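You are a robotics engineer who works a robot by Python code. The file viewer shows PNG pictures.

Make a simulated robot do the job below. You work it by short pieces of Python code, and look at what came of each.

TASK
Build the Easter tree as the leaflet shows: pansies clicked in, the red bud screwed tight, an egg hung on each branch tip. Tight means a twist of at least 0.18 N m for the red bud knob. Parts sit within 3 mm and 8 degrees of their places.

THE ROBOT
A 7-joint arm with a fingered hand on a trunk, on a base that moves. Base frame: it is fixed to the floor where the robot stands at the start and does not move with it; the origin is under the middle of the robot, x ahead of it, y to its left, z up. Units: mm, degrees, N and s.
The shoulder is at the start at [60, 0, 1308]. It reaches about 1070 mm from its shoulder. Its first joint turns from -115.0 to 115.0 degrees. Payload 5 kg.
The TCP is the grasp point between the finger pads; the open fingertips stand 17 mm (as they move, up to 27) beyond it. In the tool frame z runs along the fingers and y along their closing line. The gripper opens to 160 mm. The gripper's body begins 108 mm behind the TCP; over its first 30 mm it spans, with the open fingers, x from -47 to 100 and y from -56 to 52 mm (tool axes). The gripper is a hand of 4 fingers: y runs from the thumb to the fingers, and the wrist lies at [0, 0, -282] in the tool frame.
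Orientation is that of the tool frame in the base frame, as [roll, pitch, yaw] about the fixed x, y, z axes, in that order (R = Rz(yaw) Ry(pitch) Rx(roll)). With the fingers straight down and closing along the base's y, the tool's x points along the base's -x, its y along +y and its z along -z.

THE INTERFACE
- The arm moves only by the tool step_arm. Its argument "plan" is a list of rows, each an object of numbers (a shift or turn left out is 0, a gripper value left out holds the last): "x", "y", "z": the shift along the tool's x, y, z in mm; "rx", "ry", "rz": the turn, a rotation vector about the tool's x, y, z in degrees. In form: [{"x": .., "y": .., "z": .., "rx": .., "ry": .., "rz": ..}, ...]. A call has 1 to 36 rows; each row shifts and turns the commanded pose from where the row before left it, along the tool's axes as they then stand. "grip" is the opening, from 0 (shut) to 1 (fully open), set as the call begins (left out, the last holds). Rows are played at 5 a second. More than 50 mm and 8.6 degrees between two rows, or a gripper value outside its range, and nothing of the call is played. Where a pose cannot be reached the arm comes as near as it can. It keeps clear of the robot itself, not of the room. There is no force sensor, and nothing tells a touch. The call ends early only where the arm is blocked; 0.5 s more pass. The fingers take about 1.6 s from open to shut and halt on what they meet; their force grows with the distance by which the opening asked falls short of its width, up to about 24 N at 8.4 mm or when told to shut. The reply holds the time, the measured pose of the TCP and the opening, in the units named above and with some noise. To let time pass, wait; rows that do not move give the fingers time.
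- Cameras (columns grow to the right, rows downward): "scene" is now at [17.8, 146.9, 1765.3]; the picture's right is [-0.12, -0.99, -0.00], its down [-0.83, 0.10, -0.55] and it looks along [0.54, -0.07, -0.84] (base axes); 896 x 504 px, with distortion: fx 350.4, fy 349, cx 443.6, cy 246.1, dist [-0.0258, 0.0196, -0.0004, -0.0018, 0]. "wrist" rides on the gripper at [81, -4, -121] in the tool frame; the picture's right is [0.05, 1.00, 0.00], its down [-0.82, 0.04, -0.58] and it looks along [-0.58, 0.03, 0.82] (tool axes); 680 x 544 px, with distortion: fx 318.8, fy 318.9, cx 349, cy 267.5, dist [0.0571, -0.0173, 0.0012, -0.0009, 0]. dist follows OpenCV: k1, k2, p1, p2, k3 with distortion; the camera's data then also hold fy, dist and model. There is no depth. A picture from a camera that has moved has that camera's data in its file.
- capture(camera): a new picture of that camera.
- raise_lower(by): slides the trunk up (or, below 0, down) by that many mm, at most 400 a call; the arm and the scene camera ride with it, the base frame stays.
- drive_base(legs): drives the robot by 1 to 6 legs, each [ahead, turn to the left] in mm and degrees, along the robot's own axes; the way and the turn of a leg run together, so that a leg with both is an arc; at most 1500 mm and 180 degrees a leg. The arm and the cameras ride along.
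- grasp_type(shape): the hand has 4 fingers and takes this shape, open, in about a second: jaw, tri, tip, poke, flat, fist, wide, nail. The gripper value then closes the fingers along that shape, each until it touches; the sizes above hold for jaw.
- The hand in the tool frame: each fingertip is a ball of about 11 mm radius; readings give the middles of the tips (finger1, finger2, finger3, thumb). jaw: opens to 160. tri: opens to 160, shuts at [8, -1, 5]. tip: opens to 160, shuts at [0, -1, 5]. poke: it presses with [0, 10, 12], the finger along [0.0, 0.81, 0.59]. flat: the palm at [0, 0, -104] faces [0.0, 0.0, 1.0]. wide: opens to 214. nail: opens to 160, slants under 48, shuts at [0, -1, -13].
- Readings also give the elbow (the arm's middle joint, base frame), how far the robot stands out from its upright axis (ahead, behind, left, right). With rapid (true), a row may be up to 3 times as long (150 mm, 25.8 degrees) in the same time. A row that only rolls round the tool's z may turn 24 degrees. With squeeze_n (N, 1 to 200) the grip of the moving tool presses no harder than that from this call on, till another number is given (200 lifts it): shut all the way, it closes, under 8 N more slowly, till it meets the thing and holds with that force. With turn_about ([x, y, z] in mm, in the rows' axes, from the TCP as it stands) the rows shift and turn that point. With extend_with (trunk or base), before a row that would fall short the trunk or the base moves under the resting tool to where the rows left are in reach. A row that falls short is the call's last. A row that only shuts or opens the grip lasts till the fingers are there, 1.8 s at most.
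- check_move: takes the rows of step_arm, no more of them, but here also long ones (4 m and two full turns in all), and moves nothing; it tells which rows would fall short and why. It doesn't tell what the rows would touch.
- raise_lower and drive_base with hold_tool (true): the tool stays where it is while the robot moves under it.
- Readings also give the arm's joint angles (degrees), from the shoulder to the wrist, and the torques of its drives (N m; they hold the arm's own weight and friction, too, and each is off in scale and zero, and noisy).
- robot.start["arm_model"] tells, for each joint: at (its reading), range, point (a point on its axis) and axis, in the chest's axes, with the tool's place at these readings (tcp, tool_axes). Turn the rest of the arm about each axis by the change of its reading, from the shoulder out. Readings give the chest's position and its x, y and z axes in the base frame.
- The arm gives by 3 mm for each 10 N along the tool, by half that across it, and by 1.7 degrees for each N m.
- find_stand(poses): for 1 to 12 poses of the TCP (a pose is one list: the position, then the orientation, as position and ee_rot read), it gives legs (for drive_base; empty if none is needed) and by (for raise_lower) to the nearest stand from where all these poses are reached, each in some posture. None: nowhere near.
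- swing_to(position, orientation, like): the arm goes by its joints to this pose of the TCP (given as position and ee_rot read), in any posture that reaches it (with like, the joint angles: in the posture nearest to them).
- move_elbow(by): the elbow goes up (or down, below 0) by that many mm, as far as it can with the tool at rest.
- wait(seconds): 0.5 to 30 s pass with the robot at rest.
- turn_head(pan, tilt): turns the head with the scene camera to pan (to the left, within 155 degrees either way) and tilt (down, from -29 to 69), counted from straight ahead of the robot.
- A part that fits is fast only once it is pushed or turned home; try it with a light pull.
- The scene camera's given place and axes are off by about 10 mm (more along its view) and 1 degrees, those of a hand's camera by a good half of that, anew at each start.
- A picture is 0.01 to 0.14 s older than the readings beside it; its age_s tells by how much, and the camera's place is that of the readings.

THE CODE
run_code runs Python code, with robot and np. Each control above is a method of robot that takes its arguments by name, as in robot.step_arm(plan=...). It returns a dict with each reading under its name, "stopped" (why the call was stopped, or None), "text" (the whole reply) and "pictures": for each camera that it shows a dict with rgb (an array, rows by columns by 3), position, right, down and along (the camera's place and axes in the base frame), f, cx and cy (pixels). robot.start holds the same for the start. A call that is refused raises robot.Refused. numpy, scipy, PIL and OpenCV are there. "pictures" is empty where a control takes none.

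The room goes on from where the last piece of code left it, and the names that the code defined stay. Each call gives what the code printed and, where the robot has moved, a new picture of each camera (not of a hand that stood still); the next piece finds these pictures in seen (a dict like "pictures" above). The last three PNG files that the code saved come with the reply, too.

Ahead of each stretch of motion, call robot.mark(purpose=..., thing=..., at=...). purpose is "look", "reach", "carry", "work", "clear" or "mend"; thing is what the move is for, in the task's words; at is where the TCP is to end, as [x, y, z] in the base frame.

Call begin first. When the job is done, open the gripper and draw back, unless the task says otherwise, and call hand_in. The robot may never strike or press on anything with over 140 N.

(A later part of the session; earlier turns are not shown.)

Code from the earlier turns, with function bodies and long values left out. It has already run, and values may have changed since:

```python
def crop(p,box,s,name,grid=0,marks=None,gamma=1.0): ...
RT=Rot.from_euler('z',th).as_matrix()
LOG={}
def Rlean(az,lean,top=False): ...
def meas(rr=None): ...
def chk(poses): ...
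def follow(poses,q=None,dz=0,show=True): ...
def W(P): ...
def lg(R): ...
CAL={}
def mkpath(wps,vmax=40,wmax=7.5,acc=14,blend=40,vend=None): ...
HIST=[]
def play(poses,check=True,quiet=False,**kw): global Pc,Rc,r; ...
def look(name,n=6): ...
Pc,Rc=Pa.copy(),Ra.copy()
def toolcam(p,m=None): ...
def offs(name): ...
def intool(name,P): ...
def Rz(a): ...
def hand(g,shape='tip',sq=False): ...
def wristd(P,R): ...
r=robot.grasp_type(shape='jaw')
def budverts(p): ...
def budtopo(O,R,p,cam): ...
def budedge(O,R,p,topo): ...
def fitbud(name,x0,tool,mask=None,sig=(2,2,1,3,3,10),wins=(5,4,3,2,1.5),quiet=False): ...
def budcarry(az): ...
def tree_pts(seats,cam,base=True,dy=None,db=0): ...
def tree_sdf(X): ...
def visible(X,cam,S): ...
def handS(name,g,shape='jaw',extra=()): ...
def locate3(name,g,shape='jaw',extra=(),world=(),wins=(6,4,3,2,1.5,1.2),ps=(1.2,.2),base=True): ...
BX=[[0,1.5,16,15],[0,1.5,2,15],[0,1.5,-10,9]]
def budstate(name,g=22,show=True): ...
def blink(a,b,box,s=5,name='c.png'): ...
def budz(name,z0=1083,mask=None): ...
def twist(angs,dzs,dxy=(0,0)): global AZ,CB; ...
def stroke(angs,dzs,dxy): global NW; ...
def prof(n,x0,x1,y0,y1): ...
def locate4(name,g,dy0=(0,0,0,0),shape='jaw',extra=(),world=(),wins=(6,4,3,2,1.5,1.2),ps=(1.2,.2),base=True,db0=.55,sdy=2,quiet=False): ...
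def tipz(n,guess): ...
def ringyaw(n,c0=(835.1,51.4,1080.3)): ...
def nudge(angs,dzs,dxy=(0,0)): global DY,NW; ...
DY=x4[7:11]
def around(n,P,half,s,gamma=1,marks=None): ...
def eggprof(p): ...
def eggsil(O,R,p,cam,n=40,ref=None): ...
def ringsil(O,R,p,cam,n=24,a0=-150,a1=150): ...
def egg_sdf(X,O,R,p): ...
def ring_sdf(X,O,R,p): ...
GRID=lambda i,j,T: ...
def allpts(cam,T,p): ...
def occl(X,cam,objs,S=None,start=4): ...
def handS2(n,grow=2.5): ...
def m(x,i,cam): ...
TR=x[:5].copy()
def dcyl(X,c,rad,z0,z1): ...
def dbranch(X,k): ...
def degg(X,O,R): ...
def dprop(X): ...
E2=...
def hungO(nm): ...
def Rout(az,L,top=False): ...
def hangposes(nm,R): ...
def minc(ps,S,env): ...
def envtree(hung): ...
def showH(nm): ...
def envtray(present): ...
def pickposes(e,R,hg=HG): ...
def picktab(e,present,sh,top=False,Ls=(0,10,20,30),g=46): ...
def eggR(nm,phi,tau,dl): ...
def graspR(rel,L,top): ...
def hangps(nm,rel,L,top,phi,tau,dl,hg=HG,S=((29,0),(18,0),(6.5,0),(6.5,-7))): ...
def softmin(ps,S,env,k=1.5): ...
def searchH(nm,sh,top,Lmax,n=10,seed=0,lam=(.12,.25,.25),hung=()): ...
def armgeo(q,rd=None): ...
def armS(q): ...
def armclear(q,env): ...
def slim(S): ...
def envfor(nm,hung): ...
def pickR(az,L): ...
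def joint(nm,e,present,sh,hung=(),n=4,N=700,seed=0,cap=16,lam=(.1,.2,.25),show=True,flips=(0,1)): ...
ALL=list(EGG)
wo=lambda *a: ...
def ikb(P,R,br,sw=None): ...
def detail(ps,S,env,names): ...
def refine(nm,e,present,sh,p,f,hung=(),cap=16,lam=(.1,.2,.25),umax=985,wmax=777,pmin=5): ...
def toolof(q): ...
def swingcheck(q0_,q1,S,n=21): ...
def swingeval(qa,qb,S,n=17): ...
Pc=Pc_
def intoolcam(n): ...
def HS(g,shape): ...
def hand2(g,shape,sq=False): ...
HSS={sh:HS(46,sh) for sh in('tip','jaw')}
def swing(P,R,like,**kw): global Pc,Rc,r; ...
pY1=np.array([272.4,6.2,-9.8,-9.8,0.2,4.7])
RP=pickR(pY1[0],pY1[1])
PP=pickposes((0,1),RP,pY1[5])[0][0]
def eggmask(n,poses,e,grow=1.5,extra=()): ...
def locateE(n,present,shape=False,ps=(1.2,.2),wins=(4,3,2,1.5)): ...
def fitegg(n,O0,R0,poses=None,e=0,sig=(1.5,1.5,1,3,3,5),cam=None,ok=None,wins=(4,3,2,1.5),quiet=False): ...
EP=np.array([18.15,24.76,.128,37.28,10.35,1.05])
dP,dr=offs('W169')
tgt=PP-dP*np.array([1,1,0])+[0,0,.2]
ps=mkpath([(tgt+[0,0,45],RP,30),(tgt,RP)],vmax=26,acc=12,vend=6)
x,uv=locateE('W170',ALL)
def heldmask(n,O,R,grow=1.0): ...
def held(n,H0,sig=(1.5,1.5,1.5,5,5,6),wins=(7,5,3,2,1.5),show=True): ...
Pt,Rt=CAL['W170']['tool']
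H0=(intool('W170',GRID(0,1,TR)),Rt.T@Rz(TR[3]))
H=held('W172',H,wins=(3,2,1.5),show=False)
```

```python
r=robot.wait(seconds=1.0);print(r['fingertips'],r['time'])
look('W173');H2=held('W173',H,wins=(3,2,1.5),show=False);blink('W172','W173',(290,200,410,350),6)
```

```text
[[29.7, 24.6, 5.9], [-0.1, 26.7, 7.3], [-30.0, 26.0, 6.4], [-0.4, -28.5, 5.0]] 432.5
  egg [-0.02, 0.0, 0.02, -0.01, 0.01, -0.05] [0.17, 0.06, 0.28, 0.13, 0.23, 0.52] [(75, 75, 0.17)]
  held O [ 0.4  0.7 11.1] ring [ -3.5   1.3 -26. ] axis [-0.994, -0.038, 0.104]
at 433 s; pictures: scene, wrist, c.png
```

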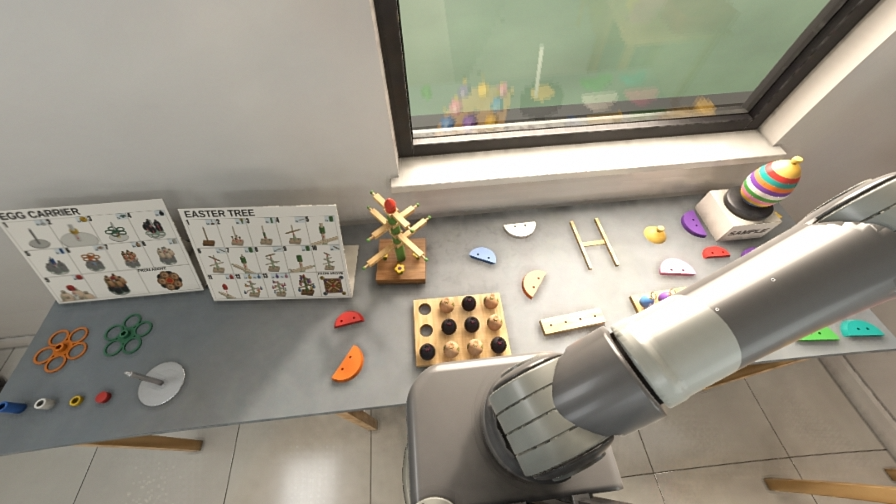

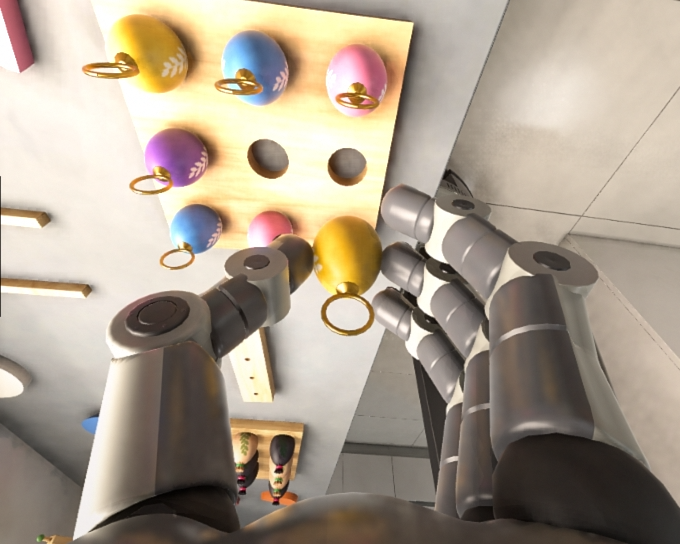

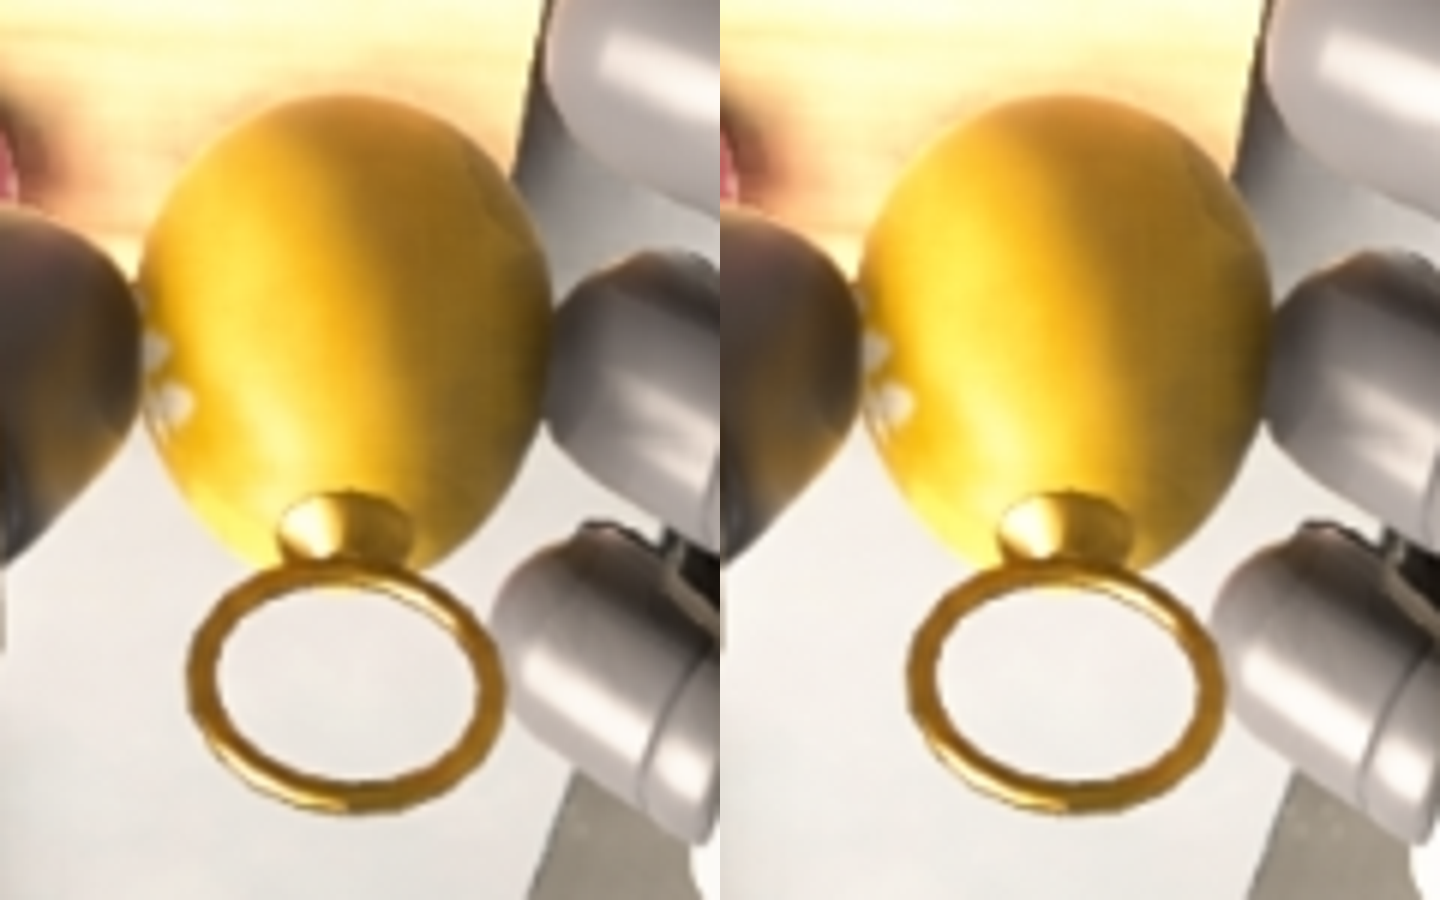

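```python
import linecache
for h in HIST:
    d=h[2]
    if d['time']<165:
        P=RT.T@np.array(d['position']);print(d['time'],np.round(h[0],1),np.round(P-h[0],1),d['opening'],d['joint torques'],d['fingertips'][1][1:],d['fingertips'][3][1:])
```

```text
-3.1, -0.11, -0.32, -0.03] [6.0, 6.0] [-11.1, 2.6]
47.2 [781.7  55.2 866. ] [-0.6  0.2  1.3] 34.7 [0.93, -22.02, 1.75, -2.19, -0.19, -0.54, 0.08] [28.2, 7.2] [-30.4, 4.1]
48.5 [781.7  55.2 866. ] [-0.5  0.5  1.1] 24.8 [0.64, -22.0, 1.35, -2.1, -0.01, -0.55, 0.03] [22.4, 5.8] [-25.7, 3.9]
49.4 [781.7  55.2 869. ] [0.2 0.6 1.2] 24.6 [0.01, -22.54, 1.22, -2.52, -0.17, -0.42, 0.05] [22.4, 5.8] [-25.7, 3.9]
56.4 [ 578.6 -454.   874.3] [ 0.2 -1.5 -0.5] 37.4 [0.9, -21.23, -7.11, -1.51, -0.21, -0.46, 0.01] [28.6, 6.7] [-32.3, 4.6]
58.0 [ 578.4 -452.8  836.1] [-0.4 -0.2 -0.4] 37.4 [1.24, -21.72, -6.75, -0.81, -0.23, -0.46, -0.05] [28.6, 6.7] [-32.3, 4.6]
59.4 [ 578.3 -453.4  834.8] [ 0.3 -0.1  2. ] 18.7 [1.07, -20.88, -6.71, -1.04, -0.26, -0.11, 0.08] [21.8, 7.4] [-21.4, 3.6]
60.1 [ 578.3 -453.4  834.8] [ 0.3 -0.2  1.5] 16.0 [0.37, -20.88, -6.52, -0.65, -0.43, -0.39, -0.03] [16.0, 4.8] [-19.1, 3.3]
62.0 [ 579.4 -453.2  880.8] [1.  0.3 1.8] 12.4 [0.36, -20.62, -7.31, -1.63, -0.54, -0.68, 0.08] [14.9, 5.7] [-18.7, 4.1]
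66.6 [888.4  46.2 882.4] [0.4 1.2 1.3] 11.9 [1.7, -28.13, -4.62, -5.29, 0.43, -0.42, 0.05] [15.8, 6.5] [-18.7, 4.1]
67.9 [888.5  45.  868.8] [-0.4 -0.   0.5] 11.9 [0.88, -29.36, -4.78, -4.68, 0.33, -0.42, -0.01] [15.8, 6.5] [-18.7, 4.1]
68.3 [888.6  45.2 868.3] [-0.6 -0.2  1. ] 11.9 [0.07, -28.26, -4.71, -5.27, 0.24, -0.55, 0.11] [15.8, 6.5] [-18.7, 4.1]
69.0 [888.8  45.6 868.3] [-1.4  0.2  1.6] 11.9 [0.65, -28.78, -4.56, -5.15, 0.21, -0.46, 0.02] [15.8, 6.5] [-18.7, 4.1]
70.0 [888.8  45.6 864.3] [0.2 0.  1.2] 11.9 [1.35, -28.67, -4.51, -4.97, 0.19, -0.31, -0.01] [15.8, 6.5] [-17.0, 2.8]
71.5 [888.8  45.6 850. ] [0.8 1.1 5. ] 11.3 [0.23, -22.81, -4.07, -3.38, -0.19, 0.82, 0.04] [13.8, 5.0] [-15.1, 3.0]
72.3 [888.8  45.6 855.5] [-0.7  2.3  2.4] 11.3 [1.47, -28.28, -4.58, -5.23, 0.19, 0.03, -0.03] [13.8, 5.0] [-15.1, 3.0]
74.9 [888.8  45.6 891.5] [ 0.8  1.3 -0.5] 32.9 [0.27, -28.35, -4.21, -5.24, 0.37, -0.58, 0.11] [26.7, 5.0] [-28.5, 4.0]
77.2 [895.9  46.9 877.3] [-1.2  1.4  6.2] 0.0 [2.59, -22.31, -4.44, -5.01, 0.27, 2.04, -0.02] [9.4, 4.9] [-8.2, 4.3]
78.1 [895.9  46.9 887.3] [-1.6  1.8  0.5] 0.0 [0.7, -27.6, -2.92, -4.78, 0.69, -0.36, 0.03] [9.4, 4.9] [-8.2, 4.3]
79.6 [887.3  44.4 866.6] [1.  1.1 0.5] 34.8 [0.14, -28.68, -4.01, -4.38, 0.54, -0.41, -0.03] [27.8, 6.3] [-30.0, 4.1]
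80.7 [887.3  44.4 866.6] [0.7 1.  0.6] 23.7 [0.93, -28.46, -3.7, -4.67, 0.72, -0.26, 0.02] [21.5, 6.9] [-26.1, 3.9]
82.0 [887.3  44.4 869.6] [ 1.5 -0.1  0.7] 25.3 [0.47, -28.27, -3.88, -4.81, 0.57, -0.53, 0.14] [22.1, 6.1] [-26.1, 3.9]
86.8 [ 576.6 -410.9  874.3] [-0.1  1.   1.4] 38.3 [-0.39, -20.43, -6.42, -0.47, -0.23, -0.46, 0.03] [30.2, 5.6] [-30.2, 3.9]
88.7 [ 577.4 -410.   835.1] [ 0.9  0.6 -0.6] 38.3 [1.2, -21.05, -6.09, -0.55, -0.26, -0.4, 0.01] [30.2, 5.6] [-30.2, 3.9]
89.5 [ 576.  -409.2  835. ] [1.  0.5 0.3] 33.2 [0.54, -20.91, -6.4, -1.22, -0.43, -0.6, 0.04] [25.9, 6.4] [-29.9, 4.6]
90.6 [ 576.  -409.2  835. ] [1.4 0.5 0.7] 20.9 [1.49, -20.08, -6.24, 0.13, -0.58, -0.41, 0.04] [24.3, 5.6] [-20.3, 4.1]
91.7 [ 576.  -409.2  835. ] [1.2 0.5 0.5] 15.2 [0.86, -20.36, -6.57, -0.45, -0.51, -0.5, 0.1] [17.9, 4.5] [-17.1, 3.5]
96.4 [833.4  -1.3 881.6] [ 0.7 -1.  -1.5] 0.0 [0.58, -25.73, -3.44, -3.8, 0.89, -0.45, 0.02] [11.4, 6.7] [-10.0, 4.9]
98.6 [831.6 -15.2 887.3] [-0.7  0.1  1.9] 0.0 [-0.03, -24.85, -4.31, -3.49, 0.42, -0.62, 0.05] [9.5, 6.8] [-7.7, 3.9]
101.7 [826.6 -40.2 932.3] [1.5 0.1 0.2] 62.1 [0.86, -23.82, -5.34, -3.86, 0.2, -0.54, 0.07] [41.7, 6.0] [-44.1, 3.6]
105.3 [811.  -67.5 838.9] [ 1.2 -1.   0.2] 63.9 [0.57, -24.82, -3.55, -2.43, 0.35, -0.38, 0.07] [42.3, 6.7] [-44.3, 3.5]
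106.2 [811.  -67.  837.5] [-0.2 -0.4  1.1] 53.7 [0.65, -24.37, -3.41, -2.53, 0.26, -0.51, 0.05] [37.9, 6.4] [-39.3, 3.5]
107.3 [811.  -67.  837.5] [-0.2 -0.4  0.9] 40.5 [0.84, -24.19, -3.82, -2.81, 0.24, -0.62, 0.1] [29.9, 5.8] [-33.8, 4.0]
108.5 [810.2 -75.  859.5] [-0.1 -0.3  0.4] 39.7 [1.36, -24.01, -3.71, -2.6, 0.21, -0.73, 0.05] [29.9, 5.8] [-32.1, 4.6]
112.6 [ 585.5 -450.5  824.1] [ 1.5  0.  -0.3] 39.7 [0.77, -20.82, -5.07, -0.48, -0.05, 0.08, 0.04] [29.9, 5.8] [-32.1, 4.6]
113.6 [ 585.  -450.   817.3] [-0.6  0.9  2.1] 39.7 [1.05, -19.15, -3.87, -0.39, -0.02, 0.27, 0.08] [29.9, 5.8] [-32.1, 4.6]
116.7 [ 581.1 -410.3  884.5] [ 0.9 -1.4 -0. ] 61.7 [0.91, -20.66, -5.48, -0.72, -0.2, -0.59, 0.01] [41.4, 5.8] [-43.9, 3.5]
119.7 [ 579.8 -408.3  847.9] [ 0.6 -0.2 -0.9] 49.7 [0.73, -21.56, -5.69, -0.12, -0.3, -0.47, 0.07] [30.6, 5.8] [-42.6, 4.4]
120.6 [ 579.6 -409.3  848.1] [ 0.2 -0.7  0.3] 37.1 [0.65, -19.87, -5.37, -1.31, -0.23, -0.53, 0.01] [24.9, 5.8] [-31.4, 3.9]
121.9 [ 579.6 -409.3  848.1] [ 0.  -0.5  0.2] 24.0 [0.82, -20.39, -5.45, -0.79, -0.23, -0.53, 0.06] [21.8, 6.1] [-25.3, 4.1]
123.5 [ 579.6 -409.3  870.1] [-0.1 -2.8  0.2] 24.0 [0.02, -20.59, -6.07, -1.28, -0.41, -0.58, 0.06] [21.8, 6.1] [-25.3, 4.1]
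127.8 [831.3  -1.  892.5] [ 1.1  0.4 -1.2] 23.9 [1.26, -25.04, -3.88, -3.45, 0.38, -0.31, 0.02] [21.8, 6.1] [-25.3, 4.1]
128.8 [830.7  -1.8 882.9] [ 0.3 -1.  -1.9] 23.9 [0.92, -24.73, -4.09, -3.42, 0.5, -0.28, 0.02] [21.8, 6.1] [-25.3, 4.1]
129.5 [829.6  -1.7 881.7] [0.1 0.9 0.1] 23.9 [1.04, -23.48, -3.94, -3.57, 0.47, -0.3, 0.06] [21.8, 6.1] [-25.3, 4.1]
130.3 [829.6  -1.7 877.2] [-0.3  0.4  0.1] 23.9 [1.3, -24.9, -4.0, -3.77, 0.34, -0.24, -0.04] [21.8, 6.1] [-25.3, 4.1]
131.4 [829.6  -1.7 870.2] [ 1.1  0.1 -0.2] 23.9 [1.25, -25.0, -4.16, -3.38, 0.46, -0.28, 0.0] [21.8, 6.1] [-25.3, 4.1]
132.7 [829.6  -1.7 870.2] [1.3 0.2 0. ] 31.9 [0.65, -24.71, -4.41, -3.75, 0.26, -0.41, 0.04] [27.0, 5.8] [-29.0, 3.9]
133.7 [829.6  -1.7 894.2] [-1.1  0.3 -0.1] 32.1 [0.47, -24.0, -4.51, -3.66, 0.17, -0.52, 0.08] [27.0, 5.8] [-29.0, 3.9]
136.0 [838.5  -4.3 877.9] [-1.5  0.5  5.3] 0.0 [1.79, -20.52, -3.77, -2.84, 0.32, 0.8, 0.0] [7.1, 5.3] [-10.1, 4.3]
137.0 [837.9  -3.9 874.9] [-1.3  0.1  7.9] 0.0 [3.33, -16.35, -4.79, -1.31, -0.21, 1.33, -0.04] [7.7, 3.9] [-10.1, 4.3]
137.9 [837.9  -3.9 884.9] [-0.   0.6  0.7] 0.0 [0.23, -24.02, -3.44, -3.28, 0.4, -0.2, -0.08] [7.3, 5.2] [-10.1, 4.3]
139.2 [829.6  -2.8 867.1] [ 0.1  1.2 -1.3] 35.5 [0.51, -24.07, -3.41, -3.15, 0.43, -0.35, -0.05] [28.0, 6.7] [-31.1, 3.9]
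140.5 [829.6  -2.8 867.1] [ 0.2  1.3 -1.5] 24.1 [0.9, -24.62, -4.11, -3.28, 0.35, -0.3, 0.01] [22.6, 6.6] [-25.9, 4.0]
141.6 [829.6  -2.8 870.1] [0.4 0.5 0.5] 24.6 [0.56, -24.54, -4.13, -4.12, 0.42, -0.29, 0.07] [22.6, 6.6] [-25.9, 4.0]
142.5 [829.6  -2.8 870.1] [0.7 0.6 0.4] 35.9 [1.12, -24.69, -3.78, -3.42, 0.29, -0.37, -0.03] [28.7, 5.6] [-29.8, 4.1]
146.4 [ 575.5 -365.2  884.1] [-0.2 -1.1 -0.4] 36.3 [0.91, -18.85, -4.95, -0.7, -0.16, -0.41, 0.02] [28.7, 5.6] [-30.9, 3.5]
148.2 [ 575.6 -364.5  848. ] [ 2.  -1.1  0.5] 36.3 [1.27, -19.4, -4.42, -0.13, -0.13, -0.41, -0.01] [28.7, 5.6] [-30.9, 3.5]
148.7 [ 574.7 -364.4  847.3] [0.4 0.1 0.1] 36.3 [1.25, -19.95, -5.17, -0.65, -0.16, -0.38, 0.01] [28.7, 5.6] [-30.9, 3.5]
149.8 [ 574.7 -364.4  847.3] [0.5 0.1 0.2] 23.0 [0.8, -19.46, -4.76, -0.75, -0.15, -0.35, 0.0] [21.9, 7.4] [-24.5, 3.8]
151.4 [ 574.7 -364.4  869.3] [ 0.2 -1.   0.3] 23.8 [0.14, -19.65, -5.2, -0.85, -0.37, -0.63, 0.06] [22.0, 6.8] [-24.5, 3.8]
157.0 [722.  85. 908.] [ 1.1 -0.1 -0.2] 23.8 [0.23, -21.44, -4.75, -2.42, -0.13, -0.19, 0.04] [22.0, 6.8] [-24.5, 3.8]
159.4 [837.5 104.  888.9] [-0.5  0.4 -1.1] 23.8 [1.36, -25.26, -4.07, -4.74, -0.17, -0.43, 0.07] [22.0, 6.8] [-24.5, 3.8]
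160.2 [837.4 104.4 881.2] [-0.2  2.5  1.2] 23.8 [0.91, -25.58, -4.14, -3.88, -0.22, -0.49, 0.01] [22.0, 6.8] [-24.5, 3.8]
161.3 [837.1 104.2 880.5] [ 0.2 -0.1 -0.6] 23.8 [1.09, -25.82, -3.84, -3.65, -0.28, -0.36, 0.07] [22.0, 6.8] [-24.5, 3.8]
162.1 [837.3 103.9 880.5] [ 0.   0.4 -0.6] 23.8 [0.5, -25.46, -4.38, -3.83, -0.27, -0.34, 0.01] [22.0, 6.8] [-24.5, 3.8]
163.0 [837.2 104.3 876.5] [1.2 0.7 0.3] 23.8 [0.39, -25.59, -4.37, -3.64, -0.2, -0.41, 0.01] [22.0, 6.8] [-24.5, 3.8]
164.0 [837.2 104.3 869. ] [ 0.6  0.5 -0.8] 23.8 [0.35, -26.09, -4.46, -3.79, -0.13, -0.41, 0.04] [22.0, 6.8] [-24.5, 3.8]
at 433 s; pictures: none, as the robot has not moved
```

```python
for h in HIST:
    d=h[2]
    if d['time']<47:
        P=RT.T@np.array(d['position']);print(d['time'],np.round(h[0],1),np.round(P-h[0],1),d['opening'],d['joint torques'],d['fingertips'][1][1:],d['fingertips'][3][1:])
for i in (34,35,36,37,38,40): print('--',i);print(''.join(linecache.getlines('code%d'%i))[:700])
```

```text
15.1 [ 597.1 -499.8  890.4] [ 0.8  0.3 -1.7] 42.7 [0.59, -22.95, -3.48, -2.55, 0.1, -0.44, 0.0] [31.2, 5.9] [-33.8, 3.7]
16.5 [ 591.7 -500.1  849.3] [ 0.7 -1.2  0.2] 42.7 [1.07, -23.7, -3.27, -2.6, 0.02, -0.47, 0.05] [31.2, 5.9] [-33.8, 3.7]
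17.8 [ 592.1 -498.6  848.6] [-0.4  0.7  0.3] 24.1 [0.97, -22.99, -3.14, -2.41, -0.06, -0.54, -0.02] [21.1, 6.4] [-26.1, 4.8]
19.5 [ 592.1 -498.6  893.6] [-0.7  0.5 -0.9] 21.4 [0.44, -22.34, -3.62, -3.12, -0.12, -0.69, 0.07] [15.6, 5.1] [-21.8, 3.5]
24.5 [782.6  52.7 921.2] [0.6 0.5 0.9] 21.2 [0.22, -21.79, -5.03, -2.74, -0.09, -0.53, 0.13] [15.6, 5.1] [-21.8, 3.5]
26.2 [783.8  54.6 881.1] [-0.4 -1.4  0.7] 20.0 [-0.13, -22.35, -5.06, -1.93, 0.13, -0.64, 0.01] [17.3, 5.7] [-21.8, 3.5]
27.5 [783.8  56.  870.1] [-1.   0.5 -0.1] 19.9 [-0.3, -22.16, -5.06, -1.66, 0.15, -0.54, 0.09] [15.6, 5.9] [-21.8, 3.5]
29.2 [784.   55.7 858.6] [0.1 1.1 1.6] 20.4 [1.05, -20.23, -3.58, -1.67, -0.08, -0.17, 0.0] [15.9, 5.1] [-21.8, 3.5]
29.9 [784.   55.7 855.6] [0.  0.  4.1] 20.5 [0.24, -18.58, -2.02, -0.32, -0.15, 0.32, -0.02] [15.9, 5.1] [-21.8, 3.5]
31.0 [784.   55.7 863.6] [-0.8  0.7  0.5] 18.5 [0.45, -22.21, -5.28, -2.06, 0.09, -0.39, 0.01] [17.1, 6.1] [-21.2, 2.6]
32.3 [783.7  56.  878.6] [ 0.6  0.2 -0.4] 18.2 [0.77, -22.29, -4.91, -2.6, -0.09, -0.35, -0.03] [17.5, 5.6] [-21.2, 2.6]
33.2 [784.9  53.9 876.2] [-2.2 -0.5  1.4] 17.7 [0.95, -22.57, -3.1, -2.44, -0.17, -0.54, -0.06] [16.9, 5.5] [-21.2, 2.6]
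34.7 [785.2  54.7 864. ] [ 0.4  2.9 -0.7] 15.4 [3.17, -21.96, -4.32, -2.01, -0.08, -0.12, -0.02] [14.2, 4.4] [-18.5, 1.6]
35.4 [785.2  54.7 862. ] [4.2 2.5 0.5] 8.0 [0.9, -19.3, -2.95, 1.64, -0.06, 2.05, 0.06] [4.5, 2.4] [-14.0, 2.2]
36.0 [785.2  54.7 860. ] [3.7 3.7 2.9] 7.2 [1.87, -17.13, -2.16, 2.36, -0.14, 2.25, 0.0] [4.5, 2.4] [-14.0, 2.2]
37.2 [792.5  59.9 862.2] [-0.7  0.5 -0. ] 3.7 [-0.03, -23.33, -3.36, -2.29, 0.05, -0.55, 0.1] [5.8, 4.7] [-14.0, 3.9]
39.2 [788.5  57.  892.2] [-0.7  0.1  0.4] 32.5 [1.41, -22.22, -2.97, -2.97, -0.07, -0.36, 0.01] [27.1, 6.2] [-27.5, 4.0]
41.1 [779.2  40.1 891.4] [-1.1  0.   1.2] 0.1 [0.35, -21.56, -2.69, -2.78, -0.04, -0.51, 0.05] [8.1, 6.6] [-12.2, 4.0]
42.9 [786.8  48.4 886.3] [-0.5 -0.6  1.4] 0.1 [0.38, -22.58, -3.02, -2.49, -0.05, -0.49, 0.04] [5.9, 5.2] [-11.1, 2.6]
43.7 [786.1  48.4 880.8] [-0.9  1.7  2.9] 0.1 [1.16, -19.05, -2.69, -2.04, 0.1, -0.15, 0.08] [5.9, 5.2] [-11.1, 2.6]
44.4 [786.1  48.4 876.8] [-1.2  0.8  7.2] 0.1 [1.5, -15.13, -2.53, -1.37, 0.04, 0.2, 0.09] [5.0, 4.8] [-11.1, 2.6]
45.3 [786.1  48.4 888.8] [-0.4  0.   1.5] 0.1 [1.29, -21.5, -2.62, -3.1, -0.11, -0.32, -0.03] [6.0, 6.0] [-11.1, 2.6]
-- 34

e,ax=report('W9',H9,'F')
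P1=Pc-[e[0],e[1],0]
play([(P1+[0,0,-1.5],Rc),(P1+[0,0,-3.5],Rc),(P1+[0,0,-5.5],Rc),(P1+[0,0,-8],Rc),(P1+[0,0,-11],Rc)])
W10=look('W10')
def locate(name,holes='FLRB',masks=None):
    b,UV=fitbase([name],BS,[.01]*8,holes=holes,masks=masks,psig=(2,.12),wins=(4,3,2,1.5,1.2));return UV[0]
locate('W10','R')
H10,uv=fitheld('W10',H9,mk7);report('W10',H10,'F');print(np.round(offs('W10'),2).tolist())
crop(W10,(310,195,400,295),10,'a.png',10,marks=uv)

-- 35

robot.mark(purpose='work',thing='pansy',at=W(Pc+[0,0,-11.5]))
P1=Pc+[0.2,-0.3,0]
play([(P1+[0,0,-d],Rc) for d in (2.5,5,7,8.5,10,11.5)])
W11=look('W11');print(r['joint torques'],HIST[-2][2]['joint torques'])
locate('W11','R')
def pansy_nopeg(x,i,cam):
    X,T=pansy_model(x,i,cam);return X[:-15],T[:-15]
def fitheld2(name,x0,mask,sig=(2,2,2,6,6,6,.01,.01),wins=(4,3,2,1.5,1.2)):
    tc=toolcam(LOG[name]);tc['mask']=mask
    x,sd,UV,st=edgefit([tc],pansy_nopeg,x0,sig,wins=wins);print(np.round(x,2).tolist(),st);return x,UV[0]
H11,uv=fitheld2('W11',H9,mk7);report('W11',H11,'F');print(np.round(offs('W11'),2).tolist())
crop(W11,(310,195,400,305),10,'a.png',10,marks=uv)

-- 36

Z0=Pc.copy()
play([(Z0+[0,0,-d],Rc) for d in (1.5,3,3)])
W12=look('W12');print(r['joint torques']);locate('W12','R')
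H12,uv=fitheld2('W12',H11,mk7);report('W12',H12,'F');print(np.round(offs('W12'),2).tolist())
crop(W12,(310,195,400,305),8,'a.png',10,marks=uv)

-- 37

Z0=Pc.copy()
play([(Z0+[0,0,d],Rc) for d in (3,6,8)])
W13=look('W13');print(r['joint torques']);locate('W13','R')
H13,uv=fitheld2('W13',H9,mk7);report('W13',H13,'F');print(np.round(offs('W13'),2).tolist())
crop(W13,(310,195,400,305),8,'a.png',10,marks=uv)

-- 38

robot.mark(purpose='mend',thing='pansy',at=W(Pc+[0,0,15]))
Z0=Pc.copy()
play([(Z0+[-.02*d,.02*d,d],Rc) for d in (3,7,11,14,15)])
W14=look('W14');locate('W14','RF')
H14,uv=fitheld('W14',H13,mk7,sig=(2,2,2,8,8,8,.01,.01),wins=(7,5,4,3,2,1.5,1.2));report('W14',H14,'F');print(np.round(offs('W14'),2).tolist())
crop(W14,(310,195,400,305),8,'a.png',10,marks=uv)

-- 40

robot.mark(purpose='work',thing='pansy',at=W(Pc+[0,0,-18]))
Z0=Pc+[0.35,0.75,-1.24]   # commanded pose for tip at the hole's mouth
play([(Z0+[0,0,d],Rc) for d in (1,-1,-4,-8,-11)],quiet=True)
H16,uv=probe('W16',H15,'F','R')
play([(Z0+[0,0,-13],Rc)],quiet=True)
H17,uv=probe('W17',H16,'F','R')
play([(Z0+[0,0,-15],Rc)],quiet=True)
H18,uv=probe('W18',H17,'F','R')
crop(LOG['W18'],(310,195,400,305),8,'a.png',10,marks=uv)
at 433 s; pictures: none, as the robot has not moved
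```

```python
robot.mark(purpose='mend',thing='yellow egg',at=W(Pc-[0,0,94]))
tgt=Pc-[0,0,94.2]
play(mkpath([(tgt+[0,0,30],Rc,20),(tgt,Rc)],vmax=26,acc=12,vend=4))
look('W174');x,uv=locateE('W174',wo((0,1)));H=held('W174',H2,wins=(3,2,1.5));Pt,Rt=CAL['W174']['tool'];print('egg - seat',np.round(Pt+Rt@H[0]-GRID(0,1,TR),2))
```

```text
t 434.5 8 rows; cmd [ 498.4 -729.   838.2] err [ 1.  -0.7 -0.3] [0.08, 0.21, -0.1] open 30.2 q [72.5, 67.5, 0.8, 77.9, -11.7, 47.3, 89.5] tips [-0.1, 26.7, 7.3] [-0.4, -28.5, 5.0]
W174 cam [1.48, 1.01, -0.04, -0.09, -0.02, 0.03] [0.02, 0.03, 0.04] [(324, 389, 0.24)] tool-cmd [ 1.6 -0.2  0.3] [0.02, 0.13, -0.11]
  egg [0.1, -0.06, -0.68, -0.2, 0.57, -0.44] [0.18, 0.06, 0.3, 0.13, 0.26, 0.56] [(75, 75, 0.35)]
  held O [ 0.5  0.6 10.4] ring [ -3.7   1.1 -26.7] axis [-0.993, -0.03, 0.114]
egg - seat [ 0.4 -0.6  0.6]
at 434 s; pictures: scene, wrist, b.png
```

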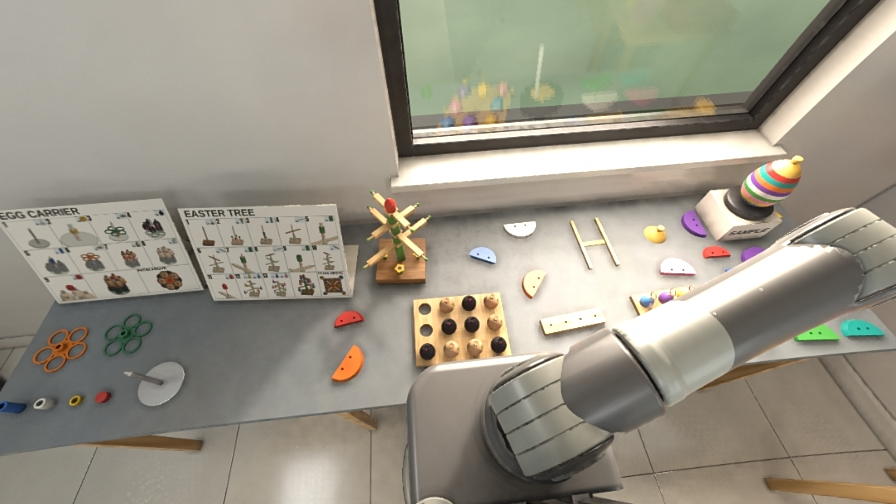

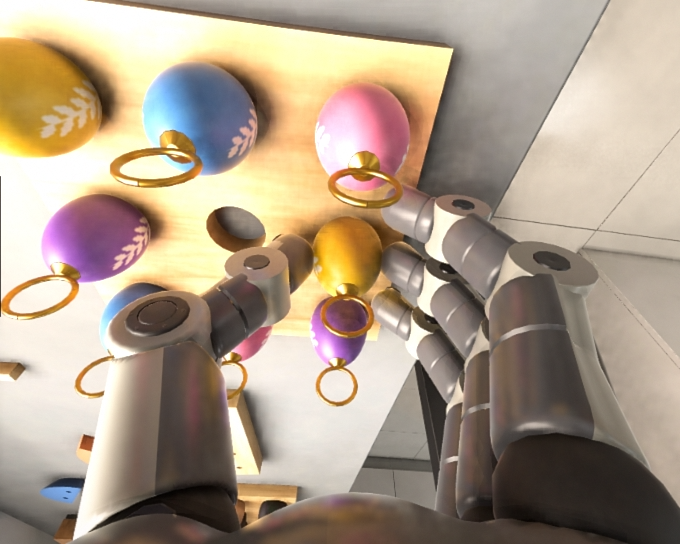

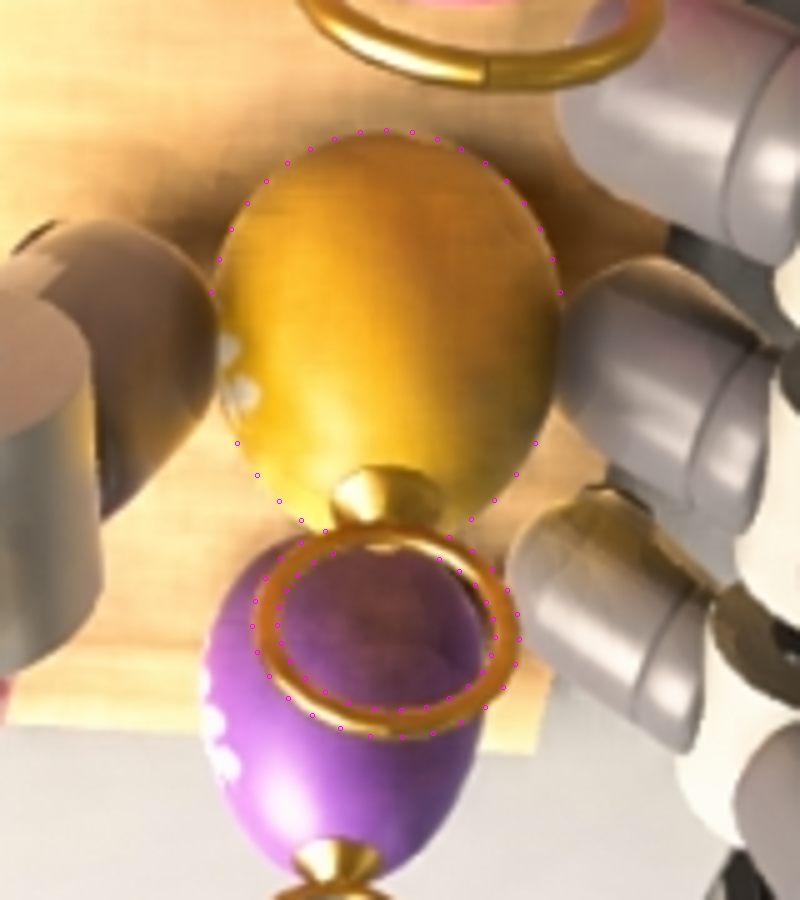

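```python
P0=Pc.copy();AZ=207.;RB=Rlean(AZ,0);GB=np.array([0.3,2.0,0]);CB=np.array([835.1,51.4,1106.5]);PBUD=CB-RB@GB
robot.mark(purpose='mend',thing='red bud',at=W(PBUD))
ps=[(P0+[0,0,.2],Rc),(P0+[0,0,1],Rc)];Pc=P0+[0,0,1]
ps+=mkpath([(P0+[0,0,95],Rc,45),(np.array([690,-330,1160.]),Rout(325,0),220),(PBUD+[-10,-25,62],RB,45),(PBUD+[0,0,32],RB)],vmax=48,wmax=8,acc=14,vend=8);Pc=P0
print(len(ps),chk(ps));EA=dict(E2);EA.update(envtray(ALL))
print([(round(c),k) for c,k in [minc([p],HSS['jaw'],EA) for p in ps]]);print(min(wristd(*p) for p in ps),np.round(follow(ps,show=False)))
```

```text
28 every row is in reach
[(5, 'g01'), (6, 'g01'), (8, 'g01'), (11, 'g01'), (24, 'g01'), (47, 'g01'), (71, 'g01'), (93, 'g00'), (115, 'g10'), (146, 'g10'), (182, 'g20'), (215, 'g20'), (249, 'g20'), (245, 'figs'), (241, 'figs'), (241, 'figs'), (239, 'b4'), (203, 'b4'), (167, 'b4'), (131, 'b4'), (99, 'b4'), (78, 'b4'), (51, 'trunk'), (36, 'trunk'), (28, 'trunk'), (19, 'trunk'), (13, 'trunk'), (10, 'trunk')]
432.1249253925543 [  5.  36.  36.  96. -42.  67.  85.]
at 434 s; pictures: scene, wrist
```

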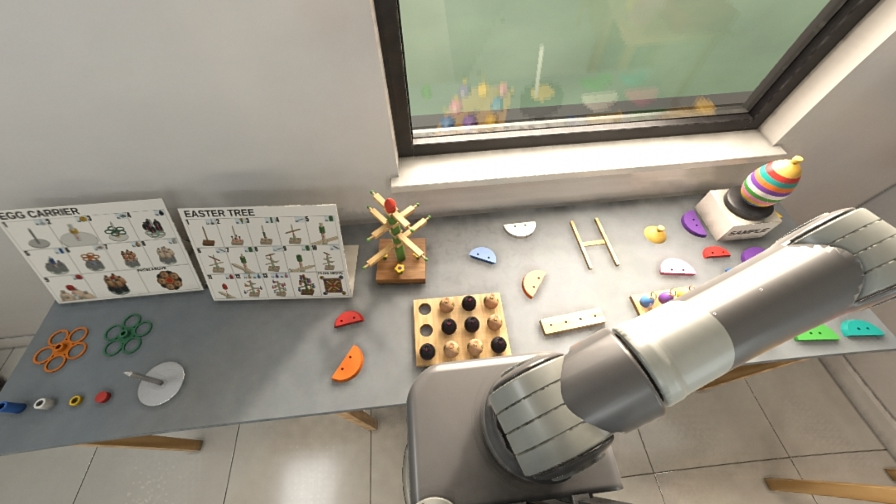

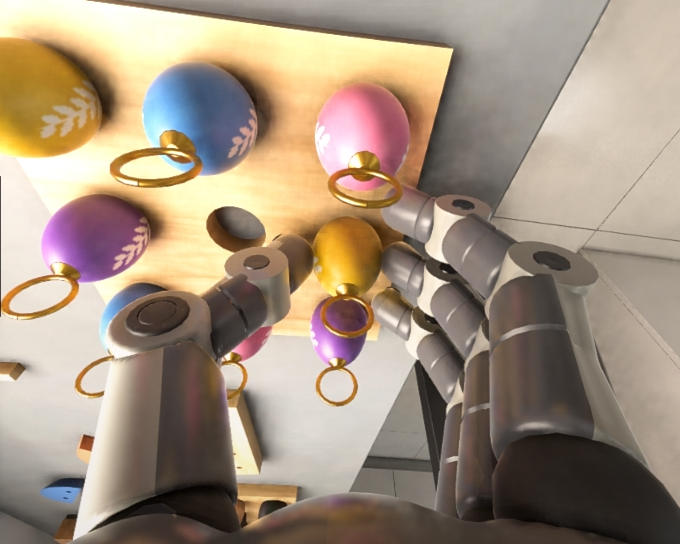

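```python
play(ps,grip=46/160)
look('W175');x4,uv=locate4('W175',46,DY);x,uv=budz('W175',1080.3,mask=np.ones((544,680),bool));print('ring',[float(a) for a in ringyaw('W175')],np.round(offs('W175'),2).tolist(),r['joint torques'])
crop(CAL['W175'],(270,130,430,290),5,'b.png',marks=uv)
```

```text
t 441.3 28 rows; cmd [ 833.9   53.  1138.5] err [0.6 1.  0.1] [0.13, 0.18, 0.2] open 46.6 q [4.4, 35.5, 35.7, 95.5, -41.9, 66.8, 84.3] tips [-0.5, 32.6, 6.2] [-0.5, -34.7, 4.5]
W175 cam [0.04, 0.59, 0.93, -0.07, -0.03, 0.15, 0.66, -1.08, -1.85, -2.71, -4.16] [(350, 390, 0.19)]
W175 [835.62, 51.57, 1080.73, -151.82] rel yaw 0.8 [0.14, 0.09, 0.3, 1.17] [(57, 57, 0.27)] tool z 1139.39
ring [23.5, -3.8, 0.0, 0.0, 5.3, 5.2] [[0.14, 0.41, 0.89], [0.03, 0.17, 0.33]] [1.55, -21.49, 5.3, -6.11, 0.07, -0.19, 0.08]
at 441 s; pictures: scene, wrist, b.png
```

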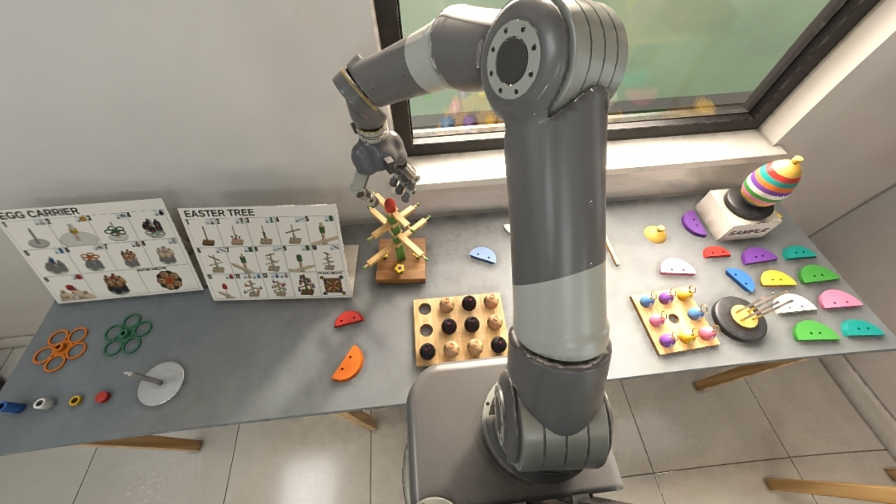

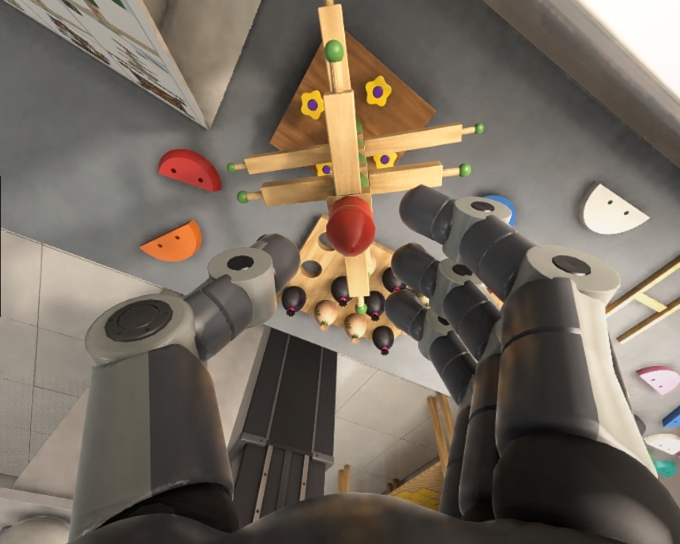

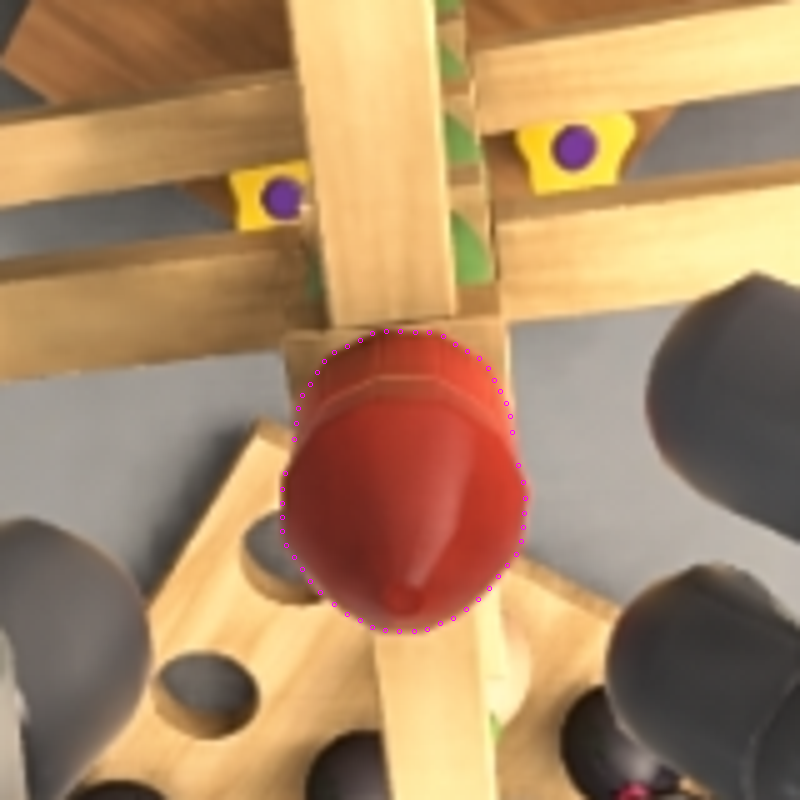

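```python
GB=np.array([0,2.2,0]);CB=np.array([835.3,51.1,1104.3]);tgt=CB-Rc@GB
play(mkpath([(tgt,Rc)],vmax=16,acc=9,vend=5));T0=[r['joint torques']]
play([(Pc.copy(),Rc)],grip=0,squeeze_n=200);print(r['fingertips'],r['joint torques'])
look('W176');x4,uv=locate4('W176',20,DY,extra=BX);print([float(a) for a in ringyaw('W176')],np.round(offs('W176'),2).tolist())
def step7(a):
    play(twist([a],[0]),quiet=True,check=False);P,R=meas();print(r['time'],'AZ',round(AZ,1),'lag',round(lg(R@Rc.T)[2],2),'torq',r['joint torques'][4:],r['fingertips'][1],r['fingertips'][3])
for a in (.5,.5,.7,1): step7(a)
```

```text
t 442.6 5 rows; cmd [ 834.3   53.1 1104.3] err [ 2.1  0.  -1.1] [0.13, 0.18, 0.2] open 46.6 q [4.3, 38.6, 35.5, 96.5, -43.5, 62.9, 87.4] tips [-0.5, 32.6, 6.2] [-0.5, -34.7, 4.5]
t 444.3 1 rows; cmd [ 834.3   53.1 1104.3] err [ 1.9 -0.  -0.9] [0.13, 0.18, 0.2] open 20.7 q [4.3, 38.5, 35.5, 96.5, -43.4, 62.8, 87.5] tips [-0.5, 25.3, 6.3] [0.0, -26.3, 3.7]
[[29.1, 13.2, 6.0], [-0.5, 25.3, 6.3], [-29.6, 13.5, 5.9], [0.0, -26.3, 3.7]] [1.11, -21.72, 5.83, -5.9, -0.02, -0.01, -0.01]
W176 cam [-0.19, -0.0, 1.24, -0.05, -0.1, 0.12, 0.66, -1.03, -1.85, -2.67, -3.94] [(295, 326, 0.2)]
[29.5, 2.2, 0.0, -0.25, 6.5, 5.8] [[1.14, -0.22, 0.79], [0.05, 0.13, 0.29]]
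445.4 AZ 206.5 lag 0.1 torq [-1.47, -0.01, 0.01] [-0.5, 25.3, 6.3] [0.0, -19.9, 1.9]
446.2 AZ 206.0 lag 0.3 torq [-1.34, -0.07, -0.04] [-0.5, 25.3, 6.3] [-0.1, -20.1, 3.4]
446.7 AZ 205.3 lag 0.2 torq [-1.36, -0.01, 0.03] [-0.5, 25.3, 6.3] [-0.1, -20.1, 3.4]
447.2 AZ 204.3 lag 0.1 torq [-1.36, 0.06, 0.07] [-0.5, 25.3, 6.3] [-0.1, -20.1, 3.4]
at 447 s; pictures: scene, wrist
```

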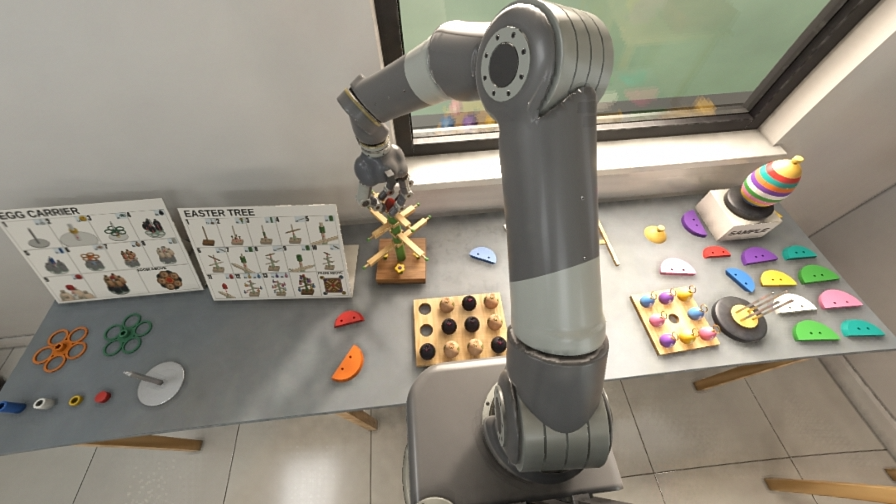

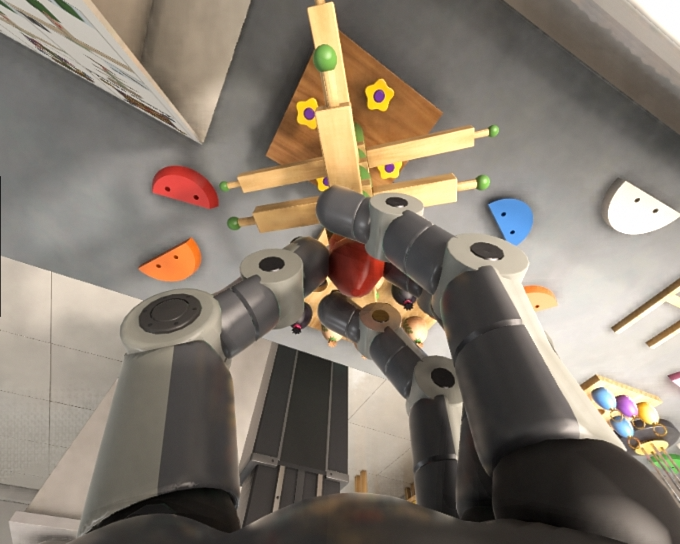

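```python
look('W177');x4,uv=locate4('W177',20,DY,extra=[BX,[[30,-2,6,14],[30,10,-5,15],[30,22,-15,17],[-30,-2,6,14]]]);print([float(a) for a in ringyaw('W177')],np.round(offs('W177'),2).tolist(),r['fingertips'])
blink('W176','W177',(280,170,420,340),5)
```

```text
W177 cam [-0.56, 1.8, 0.81, -0.33, -0.09, 0.2, 0.67, -1.07, -1.66, -2.73, -3.69] [(266, 293, 0.22)]
[3.0, 8.4, -1.0, 0.5, 3.2, 2.7] [[-0.93, 3.07, 0.21], [-0.34, -0.05, 0.3]] [[30.4, -5.4, 1.4], [-0.5, 25.3, 6.3], [-30.5, -3.9, 1.6], [-0.1, -20.1, 3.4]]
at 447 s; pictures: c.png
```

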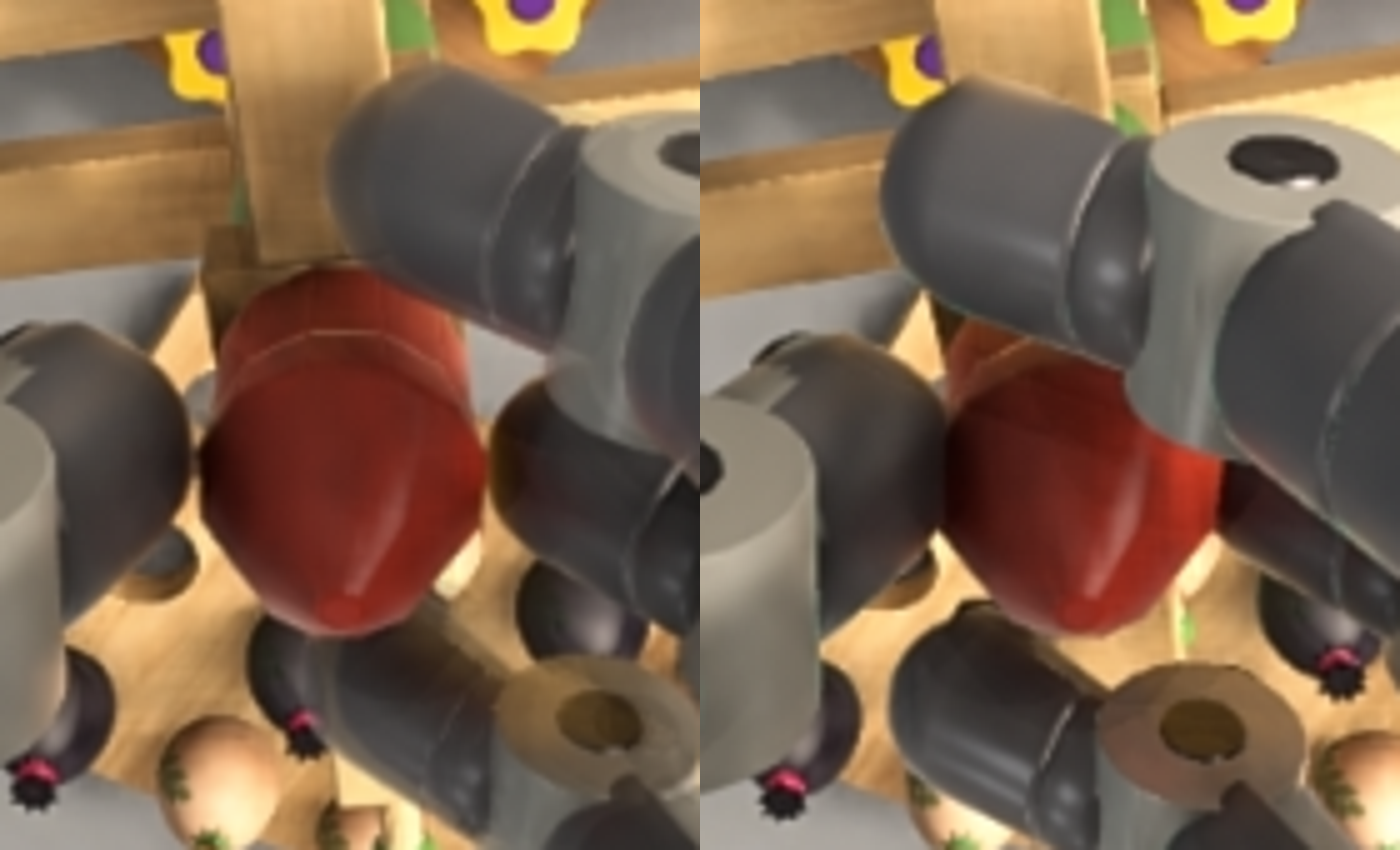

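```python
print(meas()[0]-Pc,np.round(lg(meas()[1]@Rc.T),2),r['joint torques'])
CB=CB-Rc[:,1]*1.5
for a in (1.5,2,2,3,3): step7(a)
print(meas()[0]-Pc,r['joint torques'])
look('W178');x4,uv=locate4('W178',20,DY,extra=[BX,[[30,-2,6,14],[30,10,-5,15],[30,22,-15,17],[-30,-2,6,14]]]);print(np.round(offs('W178'),2).tolist(),r['fingertips'])
blink('W177','W178',(280,170,420,340),5)
```

```text
[-1.4  2.3 -0.7] [-0.  -0.   0.1] [3.85, -23.32, 2.73, -6.64, -1.36, 0.06, 0.07]
447.7 AZ 202.8 lag 0.3 torq [-0.66, 0.28, 0.07] [0.3, 27.0, 5.9] [0.8, -18.8, 2.1]
448.5 AZ 200.8 lag 0.1 torq [-0.54, -0.16, 0.12] [0.3, 27.0, 5.9] [0.8, -18.8, 2.1]
449.1 AZ 198.8 lag 0.2 torq [-0.34, 0.22, 0.1] [0.3, 27.0, 5.9] [0.8, -18.8, 2.1]
449.7 AZ 195.8 lag 0.4 torq [-0.23, -0.01, 0.09] [0.3, 27.0, 5.9] [0.8, -18.8, 2.1]
450.7 AZ 192.8 lag 0.6 torq [0.05, 0.0, 0.12] [0.3, 27.0, 5.9] [-0.8, -18.7, 3.0]
[ 0.6  0.4 -1.1] [1.23, -23.25, 4.93, -6.46, 0.05, 0.0, 0.12]
W178 cam [-0.68, 1.44, 0.56, 0.02, -0.15, 1.67, 0.83, -1.45, 1.71, -3.09, -1.57] [(216, 271, 0.22)]
[[-0.5, 1.64, -0.37], [-0.17, -0.2, 2.16]] [[30.4, -5.4, 1.4], [0.3, 27.0, 5.9], [-30.3, -5.2, 1.0], [-0.8, -18.7, 3.0]]
at 451 s; pictures: scene, wrist, c.png
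```

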